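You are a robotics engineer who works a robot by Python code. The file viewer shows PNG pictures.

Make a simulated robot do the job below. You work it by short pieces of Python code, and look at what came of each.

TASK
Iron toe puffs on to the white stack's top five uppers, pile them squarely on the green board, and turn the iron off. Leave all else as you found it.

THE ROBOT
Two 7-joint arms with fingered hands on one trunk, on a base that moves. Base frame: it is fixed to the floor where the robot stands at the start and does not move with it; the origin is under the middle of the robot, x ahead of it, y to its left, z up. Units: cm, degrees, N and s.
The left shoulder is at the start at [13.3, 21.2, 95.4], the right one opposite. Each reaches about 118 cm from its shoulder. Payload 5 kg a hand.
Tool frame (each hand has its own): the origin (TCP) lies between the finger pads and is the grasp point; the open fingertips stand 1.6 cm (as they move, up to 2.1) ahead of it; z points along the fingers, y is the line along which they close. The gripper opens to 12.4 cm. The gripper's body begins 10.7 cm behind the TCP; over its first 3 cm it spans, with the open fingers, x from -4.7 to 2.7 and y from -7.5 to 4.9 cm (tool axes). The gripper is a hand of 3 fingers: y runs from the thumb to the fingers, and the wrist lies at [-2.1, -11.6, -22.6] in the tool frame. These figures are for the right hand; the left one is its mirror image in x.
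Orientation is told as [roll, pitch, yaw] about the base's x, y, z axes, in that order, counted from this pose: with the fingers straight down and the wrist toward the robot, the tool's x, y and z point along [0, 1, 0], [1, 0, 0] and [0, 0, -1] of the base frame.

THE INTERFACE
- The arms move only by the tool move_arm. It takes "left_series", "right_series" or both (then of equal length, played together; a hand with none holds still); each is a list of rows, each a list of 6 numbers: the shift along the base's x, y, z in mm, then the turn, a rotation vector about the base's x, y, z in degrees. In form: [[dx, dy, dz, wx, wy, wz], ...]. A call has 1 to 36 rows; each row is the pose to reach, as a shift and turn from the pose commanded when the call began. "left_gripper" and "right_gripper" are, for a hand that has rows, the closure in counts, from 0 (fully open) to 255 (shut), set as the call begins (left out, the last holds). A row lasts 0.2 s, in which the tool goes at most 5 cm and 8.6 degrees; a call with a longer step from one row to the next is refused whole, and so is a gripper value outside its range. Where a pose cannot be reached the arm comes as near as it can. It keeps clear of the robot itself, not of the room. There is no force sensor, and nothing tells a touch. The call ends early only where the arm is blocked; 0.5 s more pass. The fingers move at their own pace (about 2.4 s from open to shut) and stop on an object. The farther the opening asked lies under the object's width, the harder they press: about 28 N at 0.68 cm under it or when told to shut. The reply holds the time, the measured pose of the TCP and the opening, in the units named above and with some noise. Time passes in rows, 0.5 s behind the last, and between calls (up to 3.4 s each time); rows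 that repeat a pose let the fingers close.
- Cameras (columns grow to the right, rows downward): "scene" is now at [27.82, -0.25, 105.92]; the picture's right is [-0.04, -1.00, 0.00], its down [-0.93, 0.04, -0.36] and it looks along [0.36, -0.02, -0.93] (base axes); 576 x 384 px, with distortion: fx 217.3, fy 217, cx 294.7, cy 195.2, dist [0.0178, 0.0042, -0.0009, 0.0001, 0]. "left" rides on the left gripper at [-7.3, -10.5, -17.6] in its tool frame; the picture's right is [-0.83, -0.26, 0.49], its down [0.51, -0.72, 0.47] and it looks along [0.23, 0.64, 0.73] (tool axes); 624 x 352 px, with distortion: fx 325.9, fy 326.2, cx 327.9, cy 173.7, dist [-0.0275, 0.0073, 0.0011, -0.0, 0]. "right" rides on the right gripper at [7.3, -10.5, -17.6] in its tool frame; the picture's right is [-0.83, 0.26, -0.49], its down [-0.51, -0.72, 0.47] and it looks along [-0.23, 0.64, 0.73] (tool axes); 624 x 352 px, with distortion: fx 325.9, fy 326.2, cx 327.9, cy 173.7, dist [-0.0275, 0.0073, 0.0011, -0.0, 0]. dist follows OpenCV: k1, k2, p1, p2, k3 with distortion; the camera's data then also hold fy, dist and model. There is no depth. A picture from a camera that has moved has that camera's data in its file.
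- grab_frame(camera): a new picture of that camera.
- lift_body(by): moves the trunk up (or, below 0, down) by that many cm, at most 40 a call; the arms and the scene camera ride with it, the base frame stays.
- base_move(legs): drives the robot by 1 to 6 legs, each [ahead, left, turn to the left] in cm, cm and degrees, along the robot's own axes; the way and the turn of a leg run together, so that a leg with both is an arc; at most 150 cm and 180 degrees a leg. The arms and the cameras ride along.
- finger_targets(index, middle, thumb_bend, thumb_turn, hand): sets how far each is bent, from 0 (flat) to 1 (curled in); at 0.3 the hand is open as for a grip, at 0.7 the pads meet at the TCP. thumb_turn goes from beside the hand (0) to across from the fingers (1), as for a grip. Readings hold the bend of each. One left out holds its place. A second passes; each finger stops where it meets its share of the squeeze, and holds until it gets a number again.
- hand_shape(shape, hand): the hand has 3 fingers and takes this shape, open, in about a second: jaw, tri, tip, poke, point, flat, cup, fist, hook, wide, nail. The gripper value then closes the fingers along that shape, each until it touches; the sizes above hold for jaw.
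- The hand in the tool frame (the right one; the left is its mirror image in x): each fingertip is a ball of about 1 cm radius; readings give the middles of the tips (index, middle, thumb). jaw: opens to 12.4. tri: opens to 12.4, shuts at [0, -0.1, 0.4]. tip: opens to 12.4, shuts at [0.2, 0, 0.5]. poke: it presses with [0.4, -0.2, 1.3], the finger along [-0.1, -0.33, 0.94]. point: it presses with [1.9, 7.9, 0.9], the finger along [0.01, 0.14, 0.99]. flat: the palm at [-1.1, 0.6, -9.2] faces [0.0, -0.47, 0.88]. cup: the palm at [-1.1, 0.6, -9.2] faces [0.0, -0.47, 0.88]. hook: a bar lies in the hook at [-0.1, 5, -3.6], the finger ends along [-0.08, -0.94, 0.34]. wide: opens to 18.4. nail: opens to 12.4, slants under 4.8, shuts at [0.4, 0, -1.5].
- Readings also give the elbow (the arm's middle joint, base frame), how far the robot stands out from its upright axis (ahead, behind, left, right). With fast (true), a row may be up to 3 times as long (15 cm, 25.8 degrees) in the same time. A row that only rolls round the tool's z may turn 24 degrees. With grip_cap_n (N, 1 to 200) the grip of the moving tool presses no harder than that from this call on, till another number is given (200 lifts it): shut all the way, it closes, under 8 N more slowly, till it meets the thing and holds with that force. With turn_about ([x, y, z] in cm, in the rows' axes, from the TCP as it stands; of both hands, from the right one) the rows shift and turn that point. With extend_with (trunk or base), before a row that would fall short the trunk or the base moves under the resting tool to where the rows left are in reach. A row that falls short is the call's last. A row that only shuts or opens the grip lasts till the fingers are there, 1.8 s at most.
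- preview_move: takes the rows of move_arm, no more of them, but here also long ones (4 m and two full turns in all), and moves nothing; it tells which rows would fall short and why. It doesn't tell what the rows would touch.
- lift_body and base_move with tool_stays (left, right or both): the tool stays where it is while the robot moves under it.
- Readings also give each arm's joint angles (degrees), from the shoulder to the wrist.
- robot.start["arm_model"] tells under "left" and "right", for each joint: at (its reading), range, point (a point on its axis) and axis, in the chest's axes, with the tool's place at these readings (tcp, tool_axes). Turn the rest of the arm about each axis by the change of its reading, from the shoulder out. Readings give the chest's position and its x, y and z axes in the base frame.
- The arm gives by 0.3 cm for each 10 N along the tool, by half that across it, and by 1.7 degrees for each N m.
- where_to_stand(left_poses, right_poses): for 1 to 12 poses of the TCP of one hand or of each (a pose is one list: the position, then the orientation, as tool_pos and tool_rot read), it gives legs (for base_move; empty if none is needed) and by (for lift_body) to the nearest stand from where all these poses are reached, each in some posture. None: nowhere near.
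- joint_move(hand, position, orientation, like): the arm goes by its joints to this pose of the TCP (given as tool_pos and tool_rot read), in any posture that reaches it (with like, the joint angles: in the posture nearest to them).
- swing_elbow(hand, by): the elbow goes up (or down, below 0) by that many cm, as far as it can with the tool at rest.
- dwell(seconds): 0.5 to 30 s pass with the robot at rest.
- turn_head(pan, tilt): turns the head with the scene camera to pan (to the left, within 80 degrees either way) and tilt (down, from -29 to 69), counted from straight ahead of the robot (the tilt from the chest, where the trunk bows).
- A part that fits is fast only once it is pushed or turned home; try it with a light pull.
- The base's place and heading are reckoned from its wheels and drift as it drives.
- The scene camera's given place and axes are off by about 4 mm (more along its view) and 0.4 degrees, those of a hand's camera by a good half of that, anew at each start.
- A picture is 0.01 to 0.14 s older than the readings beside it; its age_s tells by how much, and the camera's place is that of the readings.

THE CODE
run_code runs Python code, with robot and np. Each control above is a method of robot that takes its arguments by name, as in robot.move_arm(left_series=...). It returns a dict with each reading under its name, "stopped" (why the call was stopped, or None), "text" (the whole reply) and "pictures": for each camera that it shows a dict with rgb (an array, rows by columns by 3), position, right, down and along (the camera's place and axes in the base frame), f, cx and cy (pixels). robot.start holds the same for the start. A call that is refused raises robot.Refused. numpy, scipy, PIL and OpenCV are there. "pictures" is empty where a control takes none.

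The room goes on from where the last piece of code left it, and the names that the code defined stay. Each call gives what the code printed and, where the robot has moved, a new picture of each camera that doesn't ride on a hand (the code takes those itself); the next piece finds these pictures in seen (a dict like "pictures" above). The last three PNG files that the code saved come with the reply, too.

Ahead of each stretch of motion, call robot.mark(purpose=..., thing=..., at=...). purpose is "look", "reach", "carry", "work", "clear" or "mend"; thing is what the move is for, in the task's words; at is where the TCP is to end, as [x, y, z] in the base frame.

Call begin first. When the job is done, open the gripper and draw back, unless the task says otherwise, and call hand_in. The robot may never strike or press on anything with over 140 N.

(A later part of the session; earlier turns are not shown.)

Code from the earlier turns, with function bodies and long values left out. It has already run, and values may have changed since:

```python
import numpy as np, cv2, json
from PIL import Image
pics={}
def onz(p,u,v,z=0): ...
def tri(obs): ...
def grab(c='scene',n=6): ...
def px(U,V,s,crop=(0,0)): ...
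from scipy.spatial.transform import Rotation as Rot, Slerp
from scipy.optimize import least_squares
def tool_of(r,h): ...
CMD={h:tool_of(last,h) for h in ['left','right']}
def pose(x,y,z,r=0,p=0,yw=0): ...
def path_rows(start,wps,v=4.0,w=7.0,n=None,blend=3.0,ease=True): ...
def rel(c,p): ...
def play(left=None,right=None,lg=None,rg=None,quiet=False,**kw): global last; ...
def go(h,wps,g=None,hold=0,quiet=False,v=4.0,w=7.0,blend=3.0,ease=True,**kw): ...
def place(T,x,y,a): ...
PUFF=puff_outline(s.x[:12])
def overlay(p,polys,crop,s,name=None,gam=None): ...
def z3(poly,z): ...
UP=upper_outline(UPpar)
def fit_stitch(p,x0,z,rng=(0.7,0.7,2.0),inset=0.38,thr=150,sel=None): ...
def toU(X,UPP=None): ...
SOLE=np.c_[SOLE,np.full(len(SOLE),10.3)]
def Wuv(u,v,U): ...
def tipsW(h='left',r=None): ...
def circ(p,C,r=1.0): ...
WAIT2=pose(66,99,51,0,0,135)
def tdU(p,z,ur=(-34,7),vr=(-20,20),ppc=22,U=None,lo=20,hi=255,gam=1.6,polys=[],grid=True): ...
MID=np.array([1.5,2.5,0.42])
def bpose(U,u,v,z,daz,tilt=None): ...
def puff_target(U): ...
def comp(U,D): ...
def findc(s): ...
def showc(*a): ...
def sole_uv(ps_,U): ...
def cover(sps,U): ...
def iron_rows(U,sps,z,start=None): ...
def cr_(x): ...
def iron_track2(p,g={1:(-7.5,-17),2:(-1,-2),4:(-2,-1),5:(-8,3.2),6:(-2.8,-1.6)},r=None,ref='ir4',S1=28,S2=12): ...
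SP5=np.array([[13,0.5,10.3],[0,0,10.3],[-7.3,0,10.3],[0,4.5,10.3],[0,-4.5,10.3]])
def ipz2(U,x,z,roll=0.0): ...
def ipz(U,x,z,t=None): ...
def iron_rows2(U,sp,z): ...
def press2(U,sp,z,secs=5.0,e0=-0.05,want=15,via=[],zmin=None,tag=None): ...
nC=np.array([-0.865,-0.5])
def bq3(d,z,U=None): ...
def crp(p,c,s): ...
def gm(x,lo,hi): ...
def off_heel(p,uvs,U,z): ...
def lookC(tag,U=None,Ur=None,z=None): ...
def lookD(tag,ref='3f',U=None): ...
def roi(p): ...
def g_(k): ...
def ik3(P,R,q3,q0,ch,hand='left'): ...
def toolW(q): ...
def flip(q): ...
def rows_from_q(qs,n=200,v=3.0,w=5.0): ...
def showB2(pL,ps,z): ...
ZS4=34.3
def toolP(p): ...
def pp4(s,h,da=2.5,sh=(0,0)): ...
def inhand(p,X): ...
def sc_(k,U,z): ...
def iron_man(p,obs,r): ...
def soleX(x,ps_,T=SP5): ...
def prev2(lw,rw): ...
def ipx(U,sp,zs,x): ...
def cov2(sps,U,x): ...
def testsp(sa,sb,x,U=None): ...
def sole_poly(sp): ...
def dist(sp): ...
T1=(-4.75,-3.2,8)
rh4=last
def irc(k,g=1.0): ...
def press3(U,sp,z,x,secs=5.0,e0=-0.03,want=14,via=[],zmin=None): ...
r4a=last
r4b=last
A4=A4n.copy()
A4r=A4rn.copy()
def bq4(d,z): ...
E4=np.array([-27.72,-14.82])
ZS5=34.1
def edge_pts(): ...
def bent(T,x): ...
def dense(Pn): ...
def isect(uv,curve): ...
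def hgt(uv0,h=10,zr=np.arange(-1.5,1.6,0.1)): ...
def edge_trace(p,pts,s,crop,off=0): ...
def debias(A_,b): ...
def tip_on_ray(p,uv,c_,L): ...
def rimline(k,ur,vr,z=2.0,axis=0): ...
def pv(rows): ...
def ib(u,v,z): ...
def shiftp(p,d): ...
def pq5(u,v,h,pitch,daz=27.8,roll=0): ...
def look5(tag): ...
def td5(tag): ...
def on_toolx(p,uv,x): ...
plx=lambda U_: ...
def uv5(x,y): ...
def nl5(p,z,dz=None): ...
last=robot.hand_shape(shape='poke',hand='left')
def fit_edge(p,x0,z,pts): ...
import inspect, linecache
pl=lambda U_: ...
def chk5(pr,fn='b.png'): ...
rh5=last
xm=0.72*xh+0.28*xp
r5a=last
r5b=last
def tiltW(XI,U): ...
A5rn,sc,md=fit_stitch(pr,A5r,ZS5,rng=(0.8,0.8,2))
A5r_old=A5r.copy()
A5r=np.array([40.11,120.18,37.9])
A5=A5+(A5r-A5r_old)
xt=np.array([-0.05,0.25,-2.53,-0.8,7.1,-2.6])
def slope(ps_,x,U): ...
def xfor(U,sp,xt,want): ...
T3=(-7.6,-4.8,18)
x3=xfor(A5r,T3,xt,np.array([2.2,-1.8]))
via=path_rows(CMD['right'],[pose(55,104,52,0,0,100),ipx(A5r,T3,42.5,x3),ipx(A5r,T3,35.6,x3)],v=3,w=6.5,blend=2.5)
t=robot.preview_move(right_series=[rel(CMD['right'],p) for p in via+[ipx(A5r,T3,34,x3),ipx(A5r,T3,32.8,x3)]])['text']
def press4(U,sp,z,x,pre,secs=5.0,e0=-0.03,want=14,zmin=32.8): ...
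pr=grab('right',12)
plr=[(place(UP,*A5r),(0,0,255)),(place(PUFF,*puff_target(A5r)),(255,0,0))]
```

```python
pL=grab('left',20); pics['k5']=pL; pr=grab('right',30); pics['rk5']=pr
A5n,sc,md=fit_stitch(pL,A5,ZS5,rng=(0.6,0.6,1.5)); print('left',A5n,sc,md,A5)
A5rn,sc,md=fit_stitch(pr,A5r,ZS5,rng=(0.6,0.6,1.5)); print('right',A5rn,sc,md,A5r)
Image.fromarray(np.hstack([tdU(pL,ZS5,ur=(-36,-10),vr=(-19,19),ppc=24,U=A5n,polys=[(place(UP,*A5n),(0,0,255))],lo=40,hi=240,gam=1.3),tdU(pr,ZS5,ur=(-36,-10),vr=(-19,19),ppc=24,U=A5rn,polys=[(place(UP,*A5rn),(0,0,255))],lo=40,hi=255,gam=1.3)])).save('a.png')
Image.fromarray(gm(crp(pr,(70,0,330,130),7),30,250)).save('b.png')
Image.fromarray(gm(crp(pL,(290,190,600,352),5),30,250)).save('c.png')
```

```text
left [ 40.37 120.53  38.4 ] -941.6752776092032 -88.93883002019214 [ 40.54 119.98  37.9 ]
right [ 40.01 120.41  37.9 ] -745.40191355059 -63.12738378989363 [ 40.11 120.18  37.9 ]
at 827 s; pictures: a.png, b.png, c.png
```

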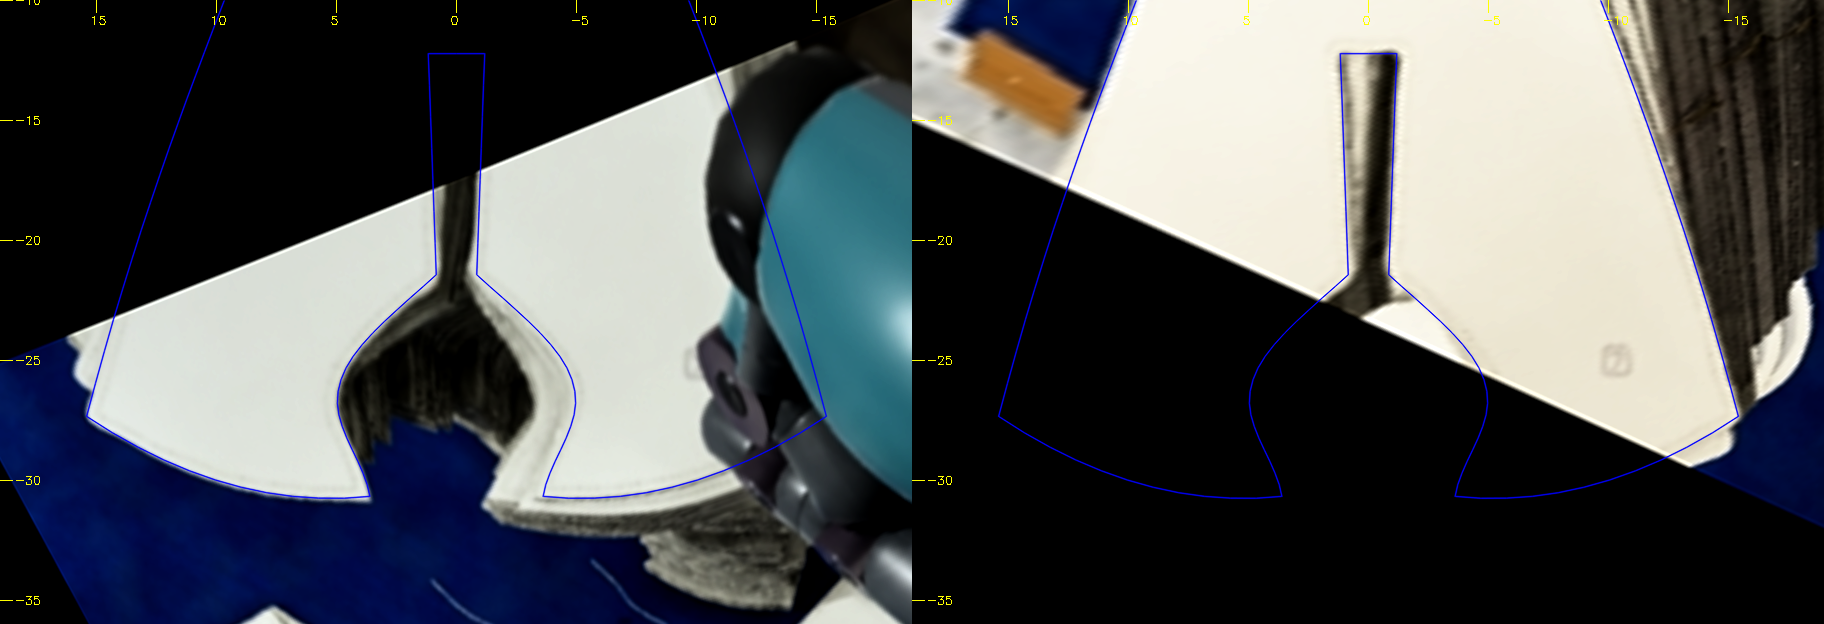

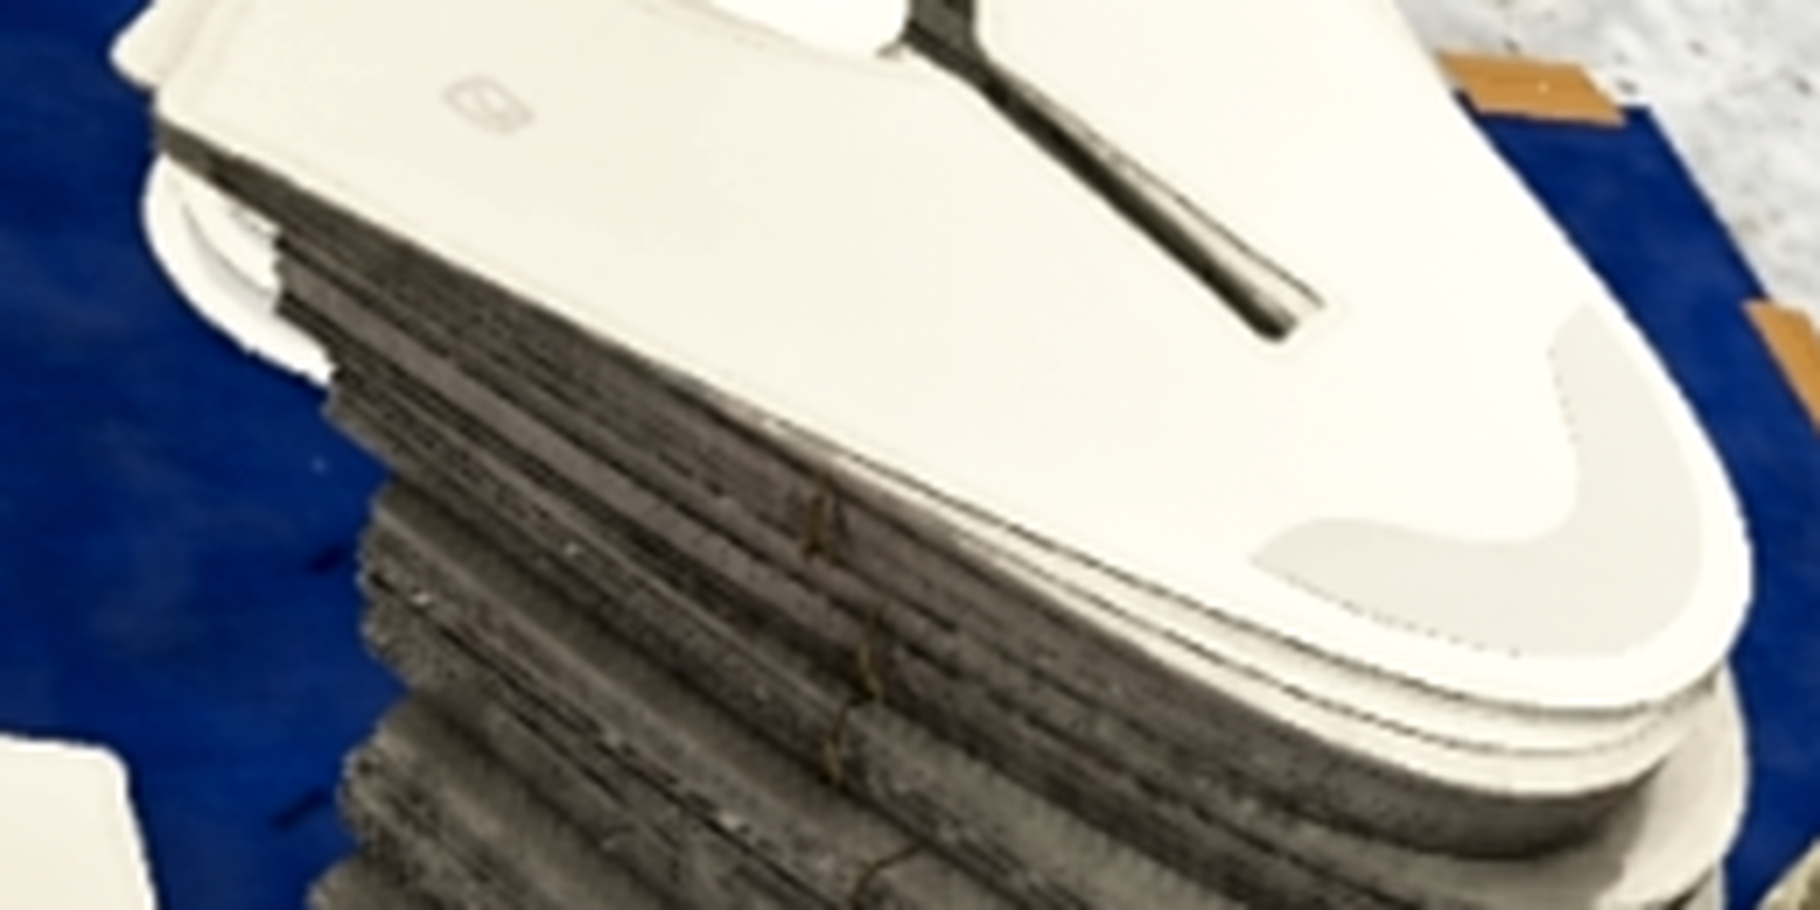

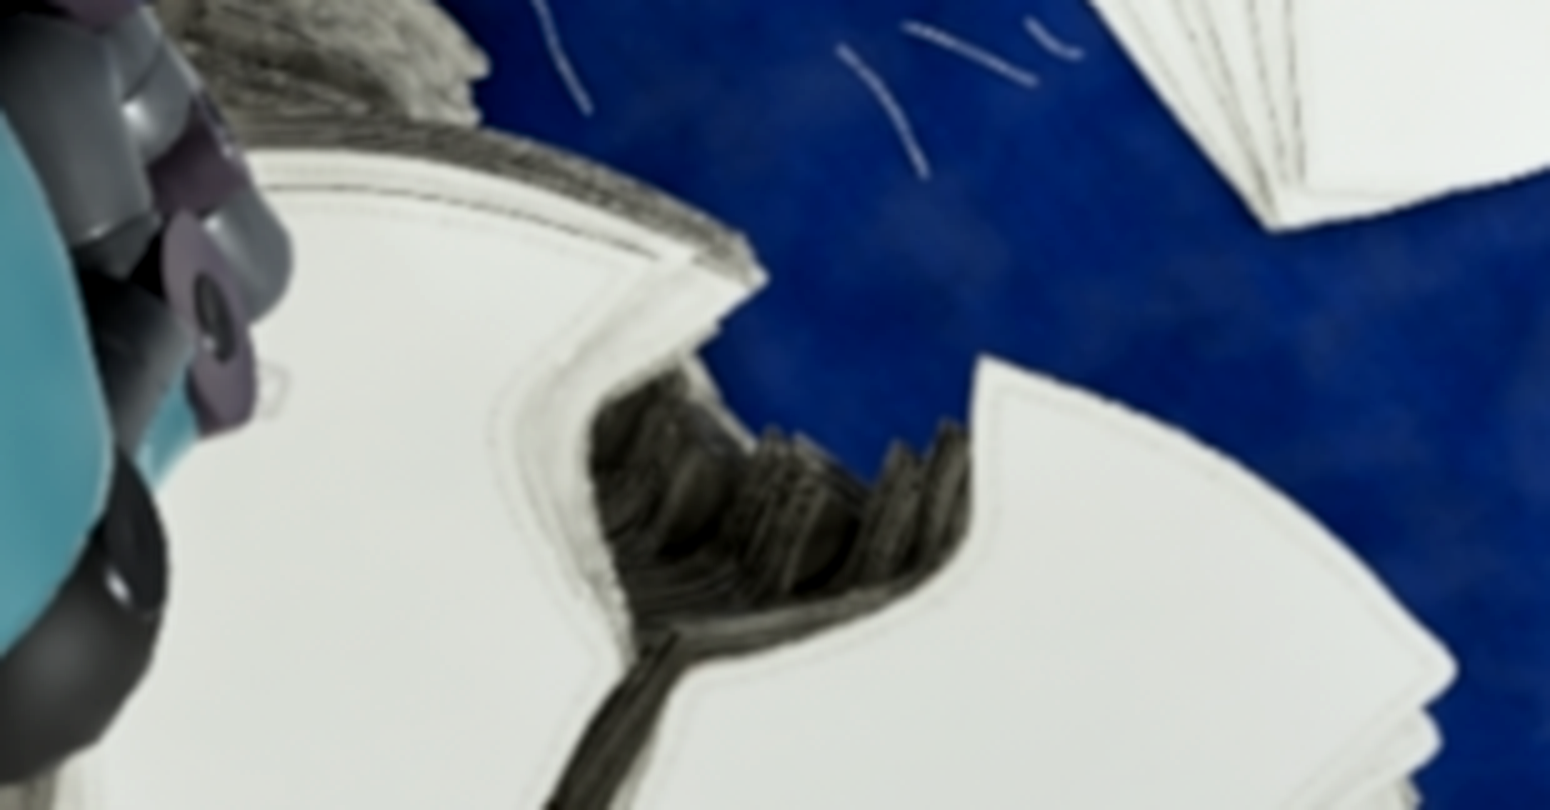

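```python
A5=A5n.copy(); A5r=A5rn.copy()
D6=(-0.2,-1.55,-4)
for nm,p,U,box,k in [('a.png',pics['rk5'],A5r,(70,0,330,130),7),('b.png',pics['k5'],A5,(290,190,600,352),5)]:
    overlay(p,[(z3(place(UP,*comp(U,D6)),ZS5-0.2),(255,0,0))],box,k,nm,gam=1.3)
i=np.argmin(np.linalg.norm(UP-[-27.3,-15.4],axis=1)); print(np.round(UP[max(0,i-4):i+5],2))
for daz in (90,95,100,105):
    pre=bpose(A5,-25.8,-17.3,ZS5-1.15,daz)
    rows=path_rows(CMD['left'],[bpose(A5,-29,-20,38,daz-12),pre],v=4,w=8,blend=2.0)+[bpose(A5,-26.1,-16.3,ZS5+1.3,daz),bpose(A5,-25,-12.6,ZS5+1.8,daz),bpose(A5,-14.9,-8.75,ZS5+1.8,96),bpose(A5,-7.1,-5.4,ZS5+1.8,95)]
    print(daz,len(rows),robot.preview_move(left_series=[rel(CMD['left'],p) for p in rows])['text'][:200].split('\n')[0])
```

```text
[[-29.6  -11.12]
 [-29.15 -12.19]
 [-28.62 -13.26]
 [-28.01 -14.34]
 [-27.33 -15.41]
 [-25.95 -15.04]
 [-24.6  -14.67]
 [-23.29 -14.29]
 [-22.01 -13.91]]
90 11 every row is in reach
95 12 every row is in reach
100 12 every row is in reach
105 13 every row is in reach
at 827 s; pictures: scene, a.png, b.png
```

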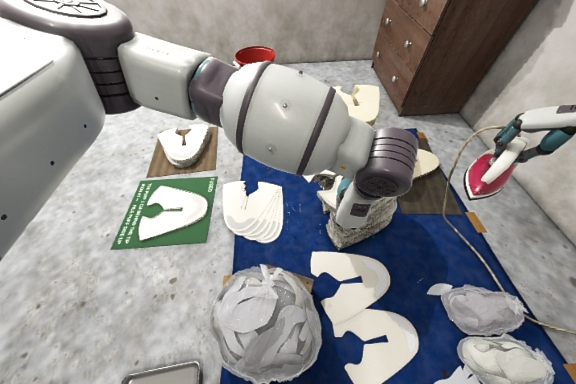

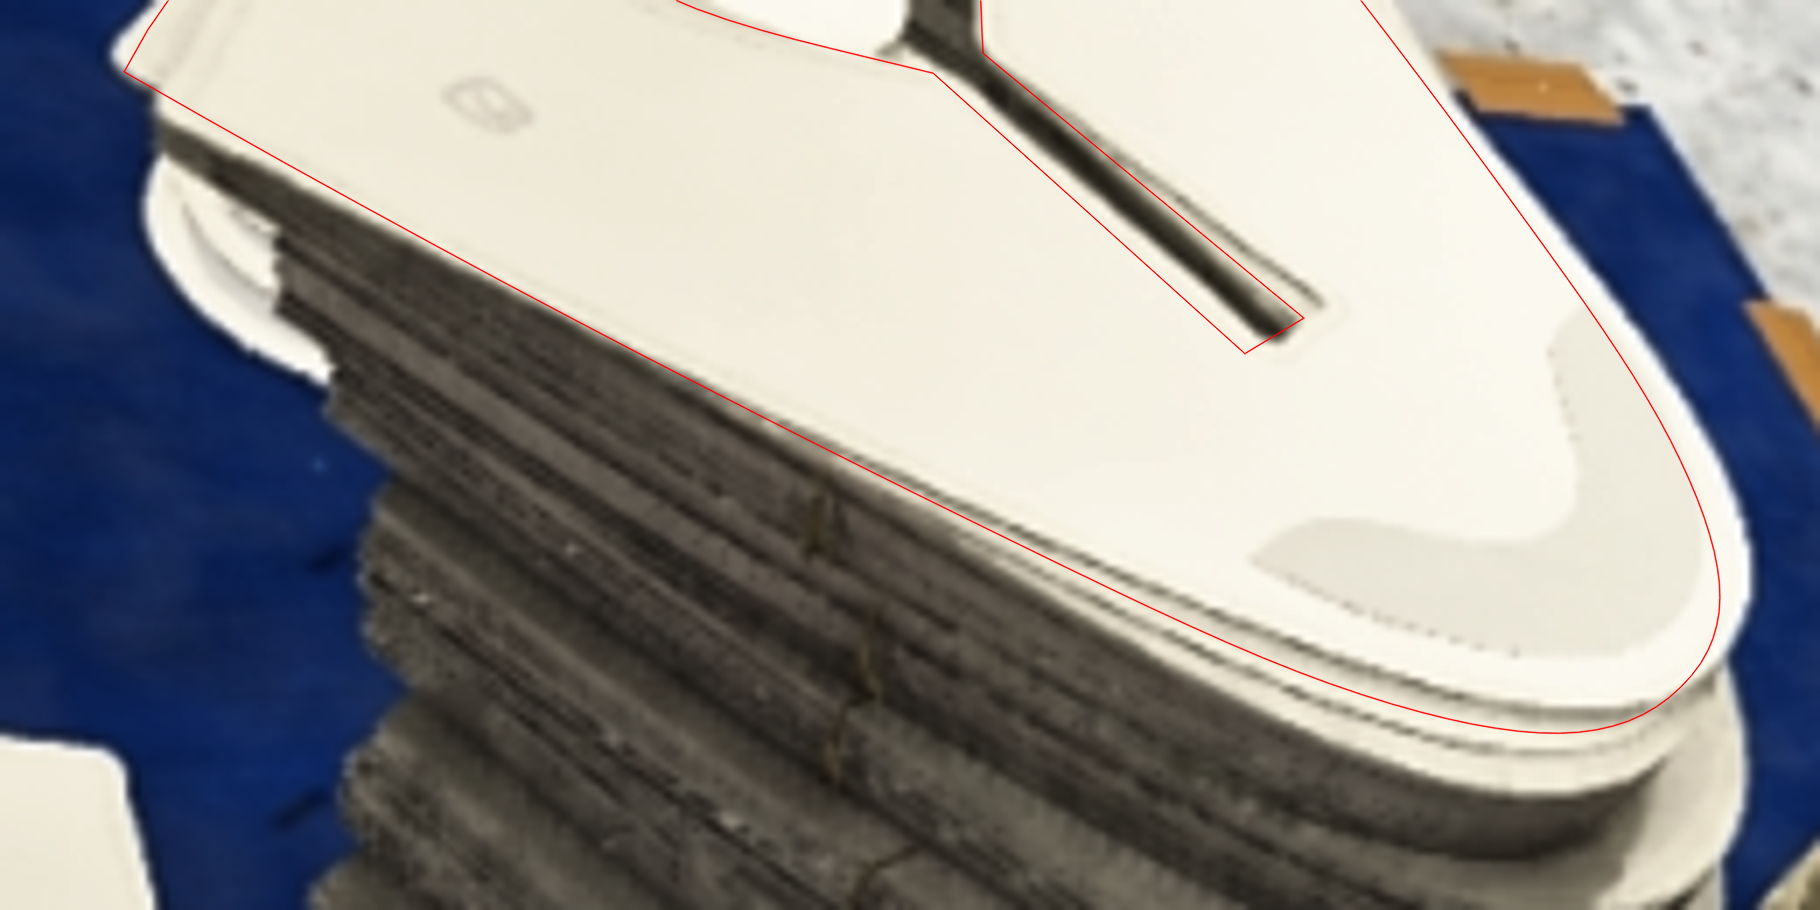

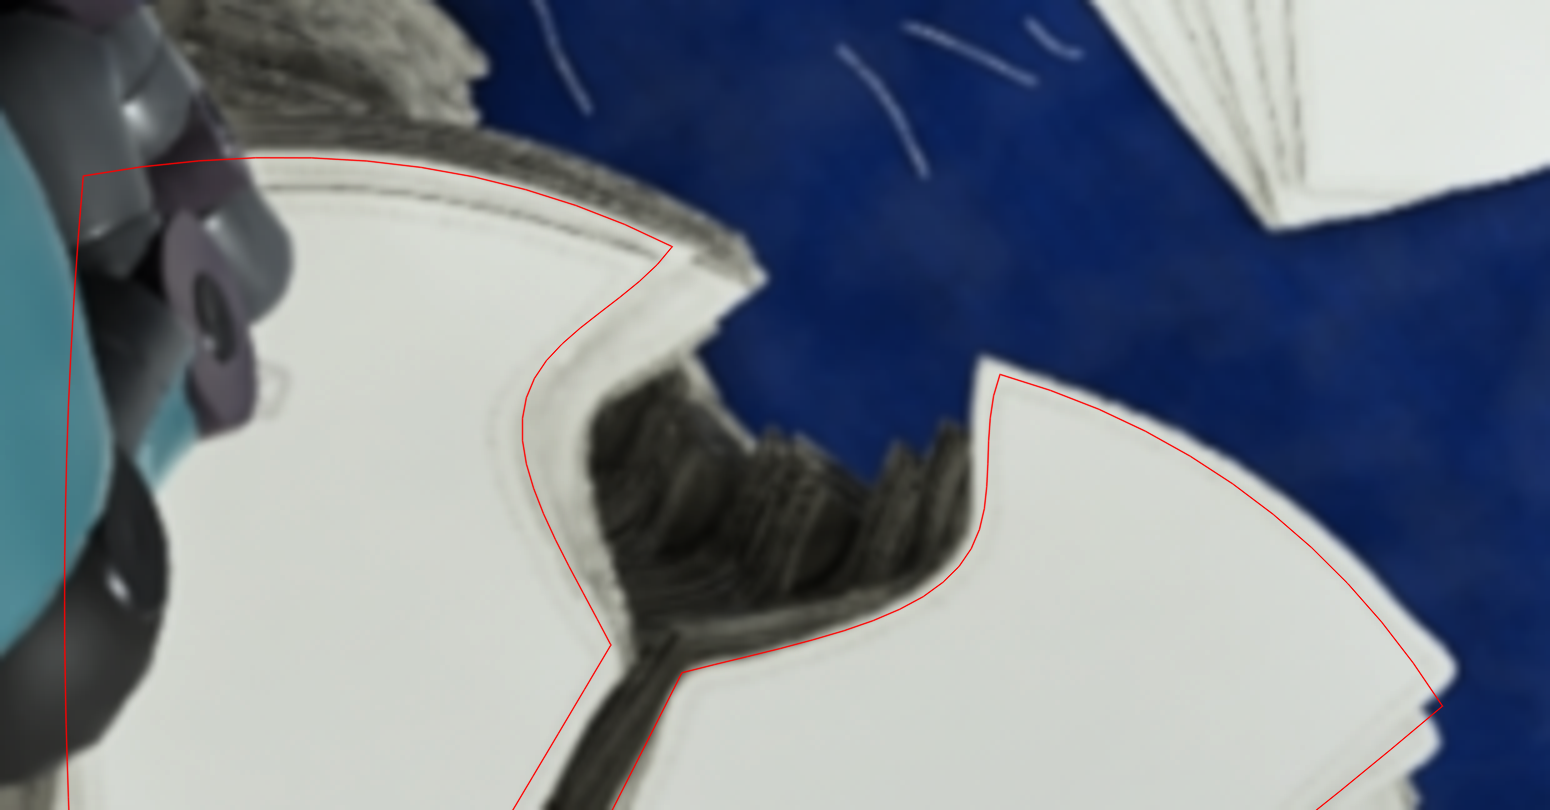

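```python
E5=np.array([-26.2,-15.11]); n5=np.array([0.26,-0.966])
def bq5(d,z,daz=100): return bpose(A5,*(E5+n5*d),z,daz)
pre=bq5(2.3,ZS5-1.15)
rows=path_rows(CMD['left'],[bpose(A5,-29,-20,38.5,86),pre],v=2.4,w=6,blend=2.0)
t=robot.preview_move(left_series=[rel(CMD['left'],p) for p in rows])['text']; print(len(rows),t[:100]); assert t.startswith('every')
robot.mark(purpose='reach',thing='upper 5',at=[float(v) for v in np.round(bpose(A5,-6.8,-5.5,ZS5+1.75,95)[0],1)])
last=robot.hand_shape(shape='jaw',hand='left')
play(left=rows,lg=193)
print(last['left_fingertips'],np.round([toU(t,A5) for t in tipsW()],2))
pL=grab('left',20); pics['k5b']=pL; pr=grab('right',20); pics['rk5b']=pr
A5b,sc,md=fit_stitch(pL,A5,ZS5,rng=(0.6,0.6,1.2)); print(A5b,sc,md,np.round(toU(Wuv(*E5,A5b),A5)[:2]-E5,2))
overlay(pL,[(circ(pL,t),(255,0,0)) for t in tipsW()]+[(z3(place(UP,*A5),ZS5),(0,200,0))],(250,150,470,352),5.5,'b.png',gam=1.5)
overlay(pr,[(circ(pr,t),(255,0,0)) for t in tipsW()]+[(z3(place(UP,*A5r),ZS5),(0,200,0))],(40,0,140,60),14,'a.png',gam=1.0)
```

```text
11 every row is in reach
left fingertips at the last pose, as now bent (base frame): [[28.6, 90.7, 34.7
left [28.85, 90.84, 35.17] [-0.1, 50.0, -41.5] w 3.09 q [123.2, 0.4, -104.6, 87.3, -111.9, 85.8, 145.1] cmd-err [-0.27  0.07  0.03]
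right [65.93, 99.02, 51.05] [0.1, -0.1, 135.1] w 0.79 q [-47.6, 104.2, 84.5, 86.9, 117.6, -52.5, -50.5] cmd-err [-0.07  0.02  0.05]
t 830.6 base [8.23, 22.49, 85.6] chest [9.41, 37.51, 84.98] stopped None
[[-0.81, 2.39, 0.54], [1.45, 2.53, 0.53], [0.01, -2.54, 0.31]] [[-28.07 -17.36  32.99]
 [-25.83 -17.05  32.89]
 [-27.79 -14.27  36.92]]
[ 40.46 120.51  37.5 ] -355.56638957333786 -26.10178350299381 [-0.18  0.35]
at 831 s; pictures: scene, b.png, a.png
```

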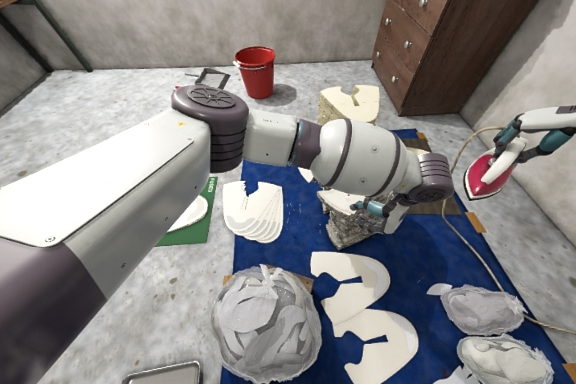

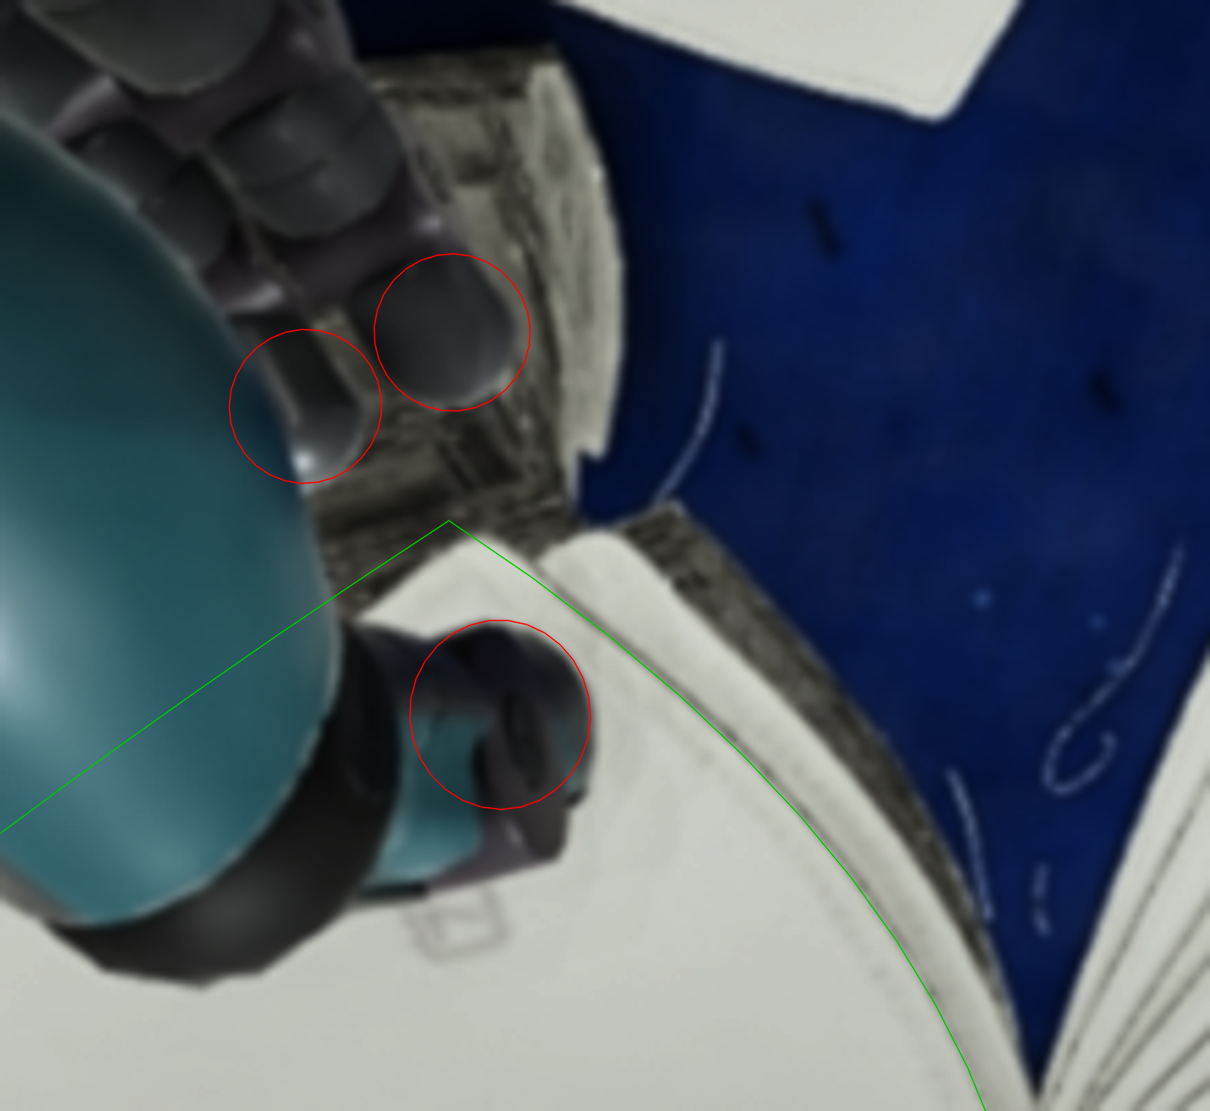

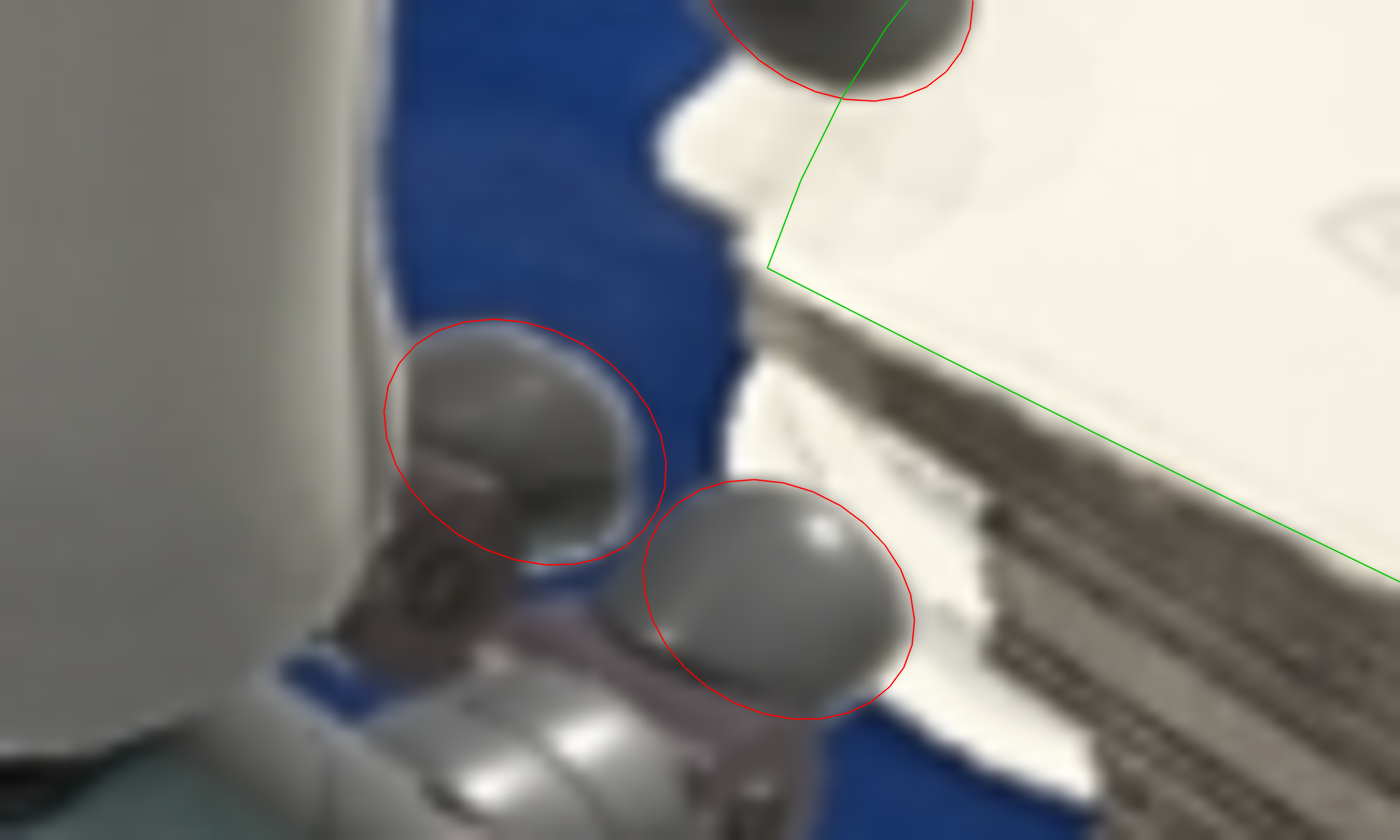

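```python
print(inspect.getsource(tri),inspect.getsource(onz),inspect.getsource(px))
Lb=(250,150); Rb=(40,0)
uL=lambda U,V:np.array([Lb[0]+U/5.5-0.5,Lb[1]+V/5.5-0.5]); uR=lambda U,V:np.array([Rb[0]+U/14-0.5,Rb[1]+V/14-0.5])
for nm,a,b,z in [('c5',(483,528),(728,268),ZS5),('c6',(607,520),(640,162),ZS5-0.2)]:
    try:
        X=tri([pL,pr],[uL(*a),uR(*b)]); print(nm,X)
    except Exception as e: print(e)
    print(nm,'L',np.round(toU(onz(pL,uL(*a),z),A5),2),'R',np.round(toU(onz(pr,uR(*b),z),A5),2))
print('5 edge L',np.round(toU(onz(pL,uL(365,612),ZS5),A5),2),'R',np.round(toU(onz(pr,uR(900,350),ZS5),A5),2),np.round(toU(onz(pr,uR(1100,450),ZS5),A5),2))
print('6 edge L',np.round(toU(onz(pL,uL(540,562),ZS5-0.2),A5),2),'R',np.round(toU(onz(pr,uR(735,222),ZS5-0.2),A5),2))
print(np.round(toU(pL['position'],A5),1),np.round(toU(pr['position'],A5),1))
```

```text
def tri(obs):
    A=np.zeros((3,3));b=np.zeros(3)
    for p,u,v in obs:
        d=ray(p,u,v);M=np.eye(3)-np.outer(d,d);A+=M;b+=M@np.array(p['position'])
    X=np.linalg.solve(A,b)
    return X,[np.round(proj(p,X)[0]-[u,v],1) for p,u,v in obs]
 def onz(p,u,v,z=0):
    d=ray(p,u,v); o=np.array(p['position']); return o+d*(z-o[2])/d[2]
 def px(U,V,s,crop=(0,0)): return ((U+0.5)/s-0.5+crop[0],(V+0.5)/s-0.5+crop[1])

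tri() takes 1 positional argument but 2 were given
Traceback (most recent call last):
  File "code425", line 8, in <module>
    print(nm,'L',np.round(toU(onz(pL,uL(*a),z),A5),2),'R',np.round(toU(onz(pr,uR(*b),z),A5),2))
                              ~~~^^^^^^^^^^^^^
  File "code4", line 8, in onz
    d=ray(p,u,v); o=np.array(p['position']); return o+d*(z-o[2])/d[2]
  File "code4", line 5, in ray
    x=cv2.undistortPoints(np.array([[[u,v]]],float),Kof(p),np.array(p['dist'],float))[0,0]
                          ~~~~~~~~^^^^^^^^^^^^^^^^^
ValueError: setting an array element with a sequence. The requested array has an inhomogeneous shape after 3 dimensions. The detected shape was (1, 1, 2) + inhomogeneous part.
at 831 s; pictures: none, as the robot has not moved
```

```python
for nm,a,b,z in [('c5',(483,528),(728,268),ZS5),('c6',(607,520),(640,162),ZS5-0.2)]:
    X,res=tri([(pL,*uL(*a)),(pr,*uR(*b))]); print(nm,np.round(toU(X,A5),2),res)
    print(nm,'L',np.round(toU(onz(pL,*uL(*a),z),A5),2),'R',np.round(toU(onz(pr,*uR(*b),z),A5),2))
print('5 edge L',np.round(toU(onz(pL,*uL(365,612),ZS5),A5),2),'R',np.round(toU(onz(pr,*uR(900,350),ZS5),A5),2),np.round(toU(onz(pr,*uR(1100,450),ZS5),A5),2))
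print('6 edge L',np.round(toU(onz(pL,*uL(540,562),ZS5-0.2),A5),2),'R',np.round(toU(onz(pr,*uR(735,222),ZS5-0.2),A5),2))
print(np.round(toU(pL['position'],A5),1),np.round(toU(pr['position'],A5),1))
# the same view before lifting upper 4
p4=pics['k4b']; r4=pics['rk4b']
overlay(p4,[(z3(place(UP,*A4),ZS4),(0,200,0)),(circ(p4,bpose(A4,0,0,0,0)[0]*0+np.r_[Wuv(*(E4+nC*1.22),A4),ZS4]),(255,0,0))],(250,150,470,352),5.5,'a.png',gam=1.5)
overlay(pL,[(circ(pL,np.r_[Wuv(*(E5+n5*1.22),A5),ZS5]),(255,0,0))],(250,150,470,352),5.5,'b.png',gam=1.5)
```

```text
c5 [-27.8  -15.37  34.32] [array([-0. , -1.5]), array([ 0.7, -0.4])]
c5 L [-27.7  -15.17  34.1 ] R [-27.97 -15.31  34.1 ]
c6 [-29.22 -14.84  34.12] [array([-0. , -1.1]), array([ 0.6, -0.3])]
c6 L [-29.15 -14.66  33.9 ] R [-29.41 -14.75  33.9 ]
5 edge L [-25.82 -14.6   34.1 ] R [-26.6 -14.9  34.1] [-24.93 -14.45  34.1 ]
6 edge L [-28.14 -14.41  33.9 ] R [-28.53 -14.66  33.9 ]
[-33.4 -24.1  54.4] [  0.8 -44.   68.7]
at 831 s; pictures: a.png, b.png
```

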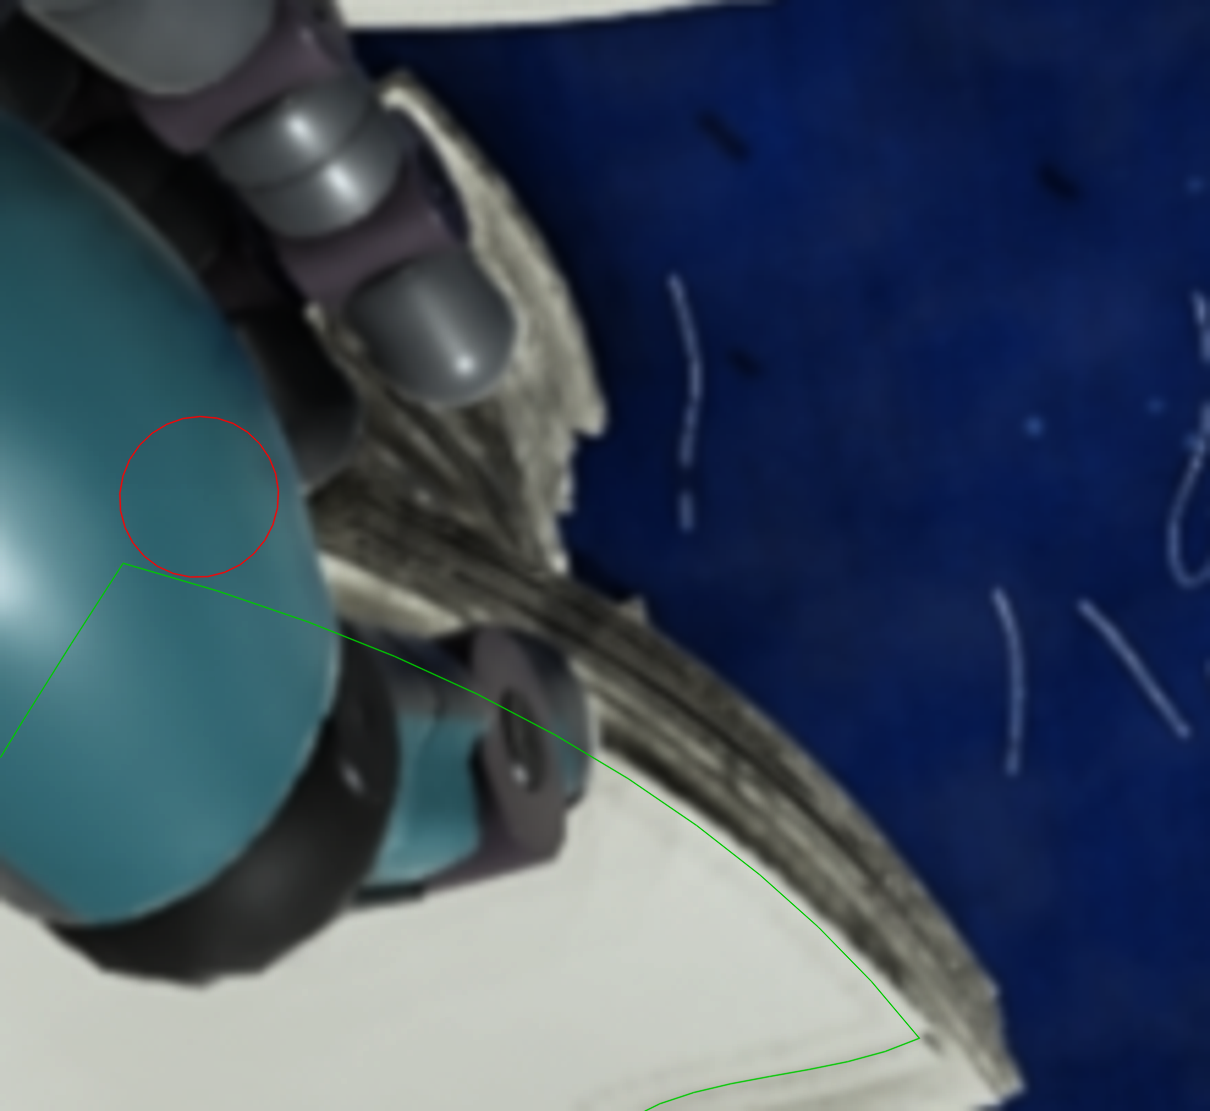

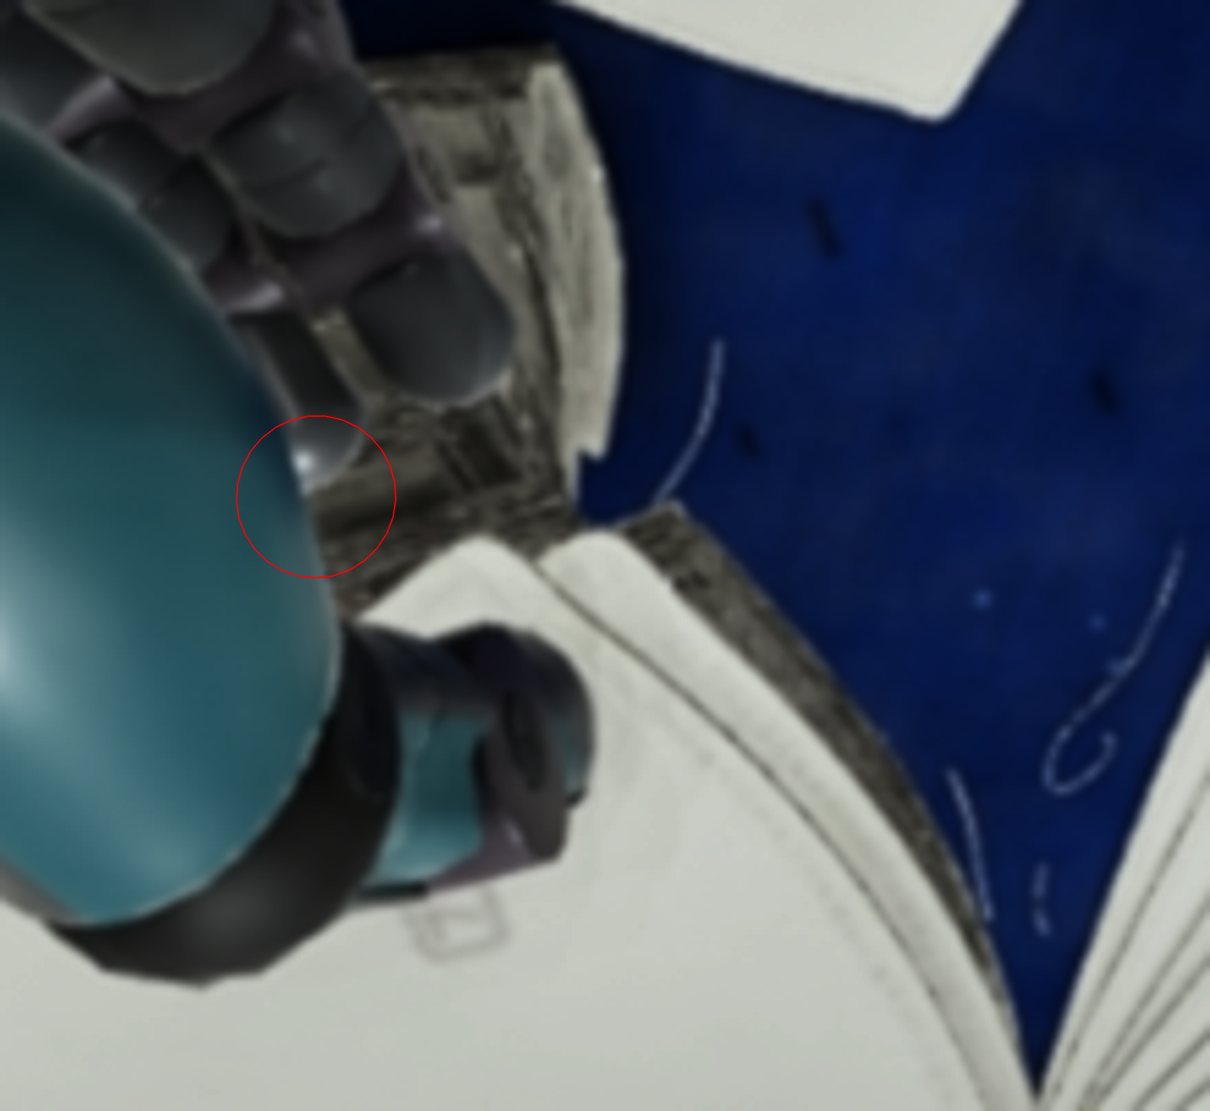

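```python
E5=np.array([-26.8,-15.0]); n5=np.array([0.27,-0.963])
off=np.array([-0.2,0.2])
def bq5(d,z,daz=106): return bpose(A5,*(E5+n5*d-off),z,daz)
rows=path_rows(CMD['left'],[bq5(0.9,ZS5-1.15)],v=0.6,w=2.5)
t=robot.preview_move(left_series=[rel(CMD['left'],p) for p in rows+[bq5(0.4,ZS5+1.3)]])['text']; print(len(rows),t[:60]); assert t.startswith('every')
play(left=rows,quiet=True)
T=np.array([toU(t,A5) for t in tipsW()]); print(np.round(T,2))
Pm,Rm=tool_of(last,'left'); bm=toU(Pm+Rm@MID,A5); print('mid',np.round(bm,2),'d',(bm[:2]-E5)@n5)
off=off+0.8*(bm[:2]-(E5+n5*0.9))
rows=path_rows(CMD['left'],[bq5(0.85,ZS5+0.35),bq5(0.45,ZS5+1.35)],v=0.55,blend=0.3)
play(left=rows)
lookC('5c',A5,A5r,ZS5)
pics['rk5c']=grab('right',40)
Image.fromarray(np.vstack([gm(crp(pics[k],(70,0,200,60),10),30,230) for k in ('rk5b','rk5c')])).save('a.png')
```

```text
4 every row is in reach
left fingertips at the last pose, as n
[[-28.61 -16.41  32.9 ]
 [-26.41 -15.88  32.8 ]
 [-28.64 -13.31  36.83]]
mid [-26.34 -15.93  32.89] d 1.020684225986289
left [27.25, 91.48, 37.55] [0.0, 50.0, -35.6] w 3.09 q [124.2, 2.5, -102.3, 88.7, -110.2, 88.3, 149.0] cmd-err [ 0.    0.19 -0.09]
right [65.94, 99.02, 51.04] [0.1, -0.1, 135.1] w 0.78 q [-47.6, 104.2, 84.5, 86.9, 117.6, -52.5, -50.5] cmd-err [-0.06  0.02  0.04]
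t 833.6 base [8.23, 22.49, 85.6] chest [9.42, 37.51, 84.98] stopped None
[[-28.8  -15.92  35.37]
 [-26.6  -15.39  35.27]
 [-28.83 -12.81  39.3 ]]
at 834 s; pictures: scene, b.png, a.png
```

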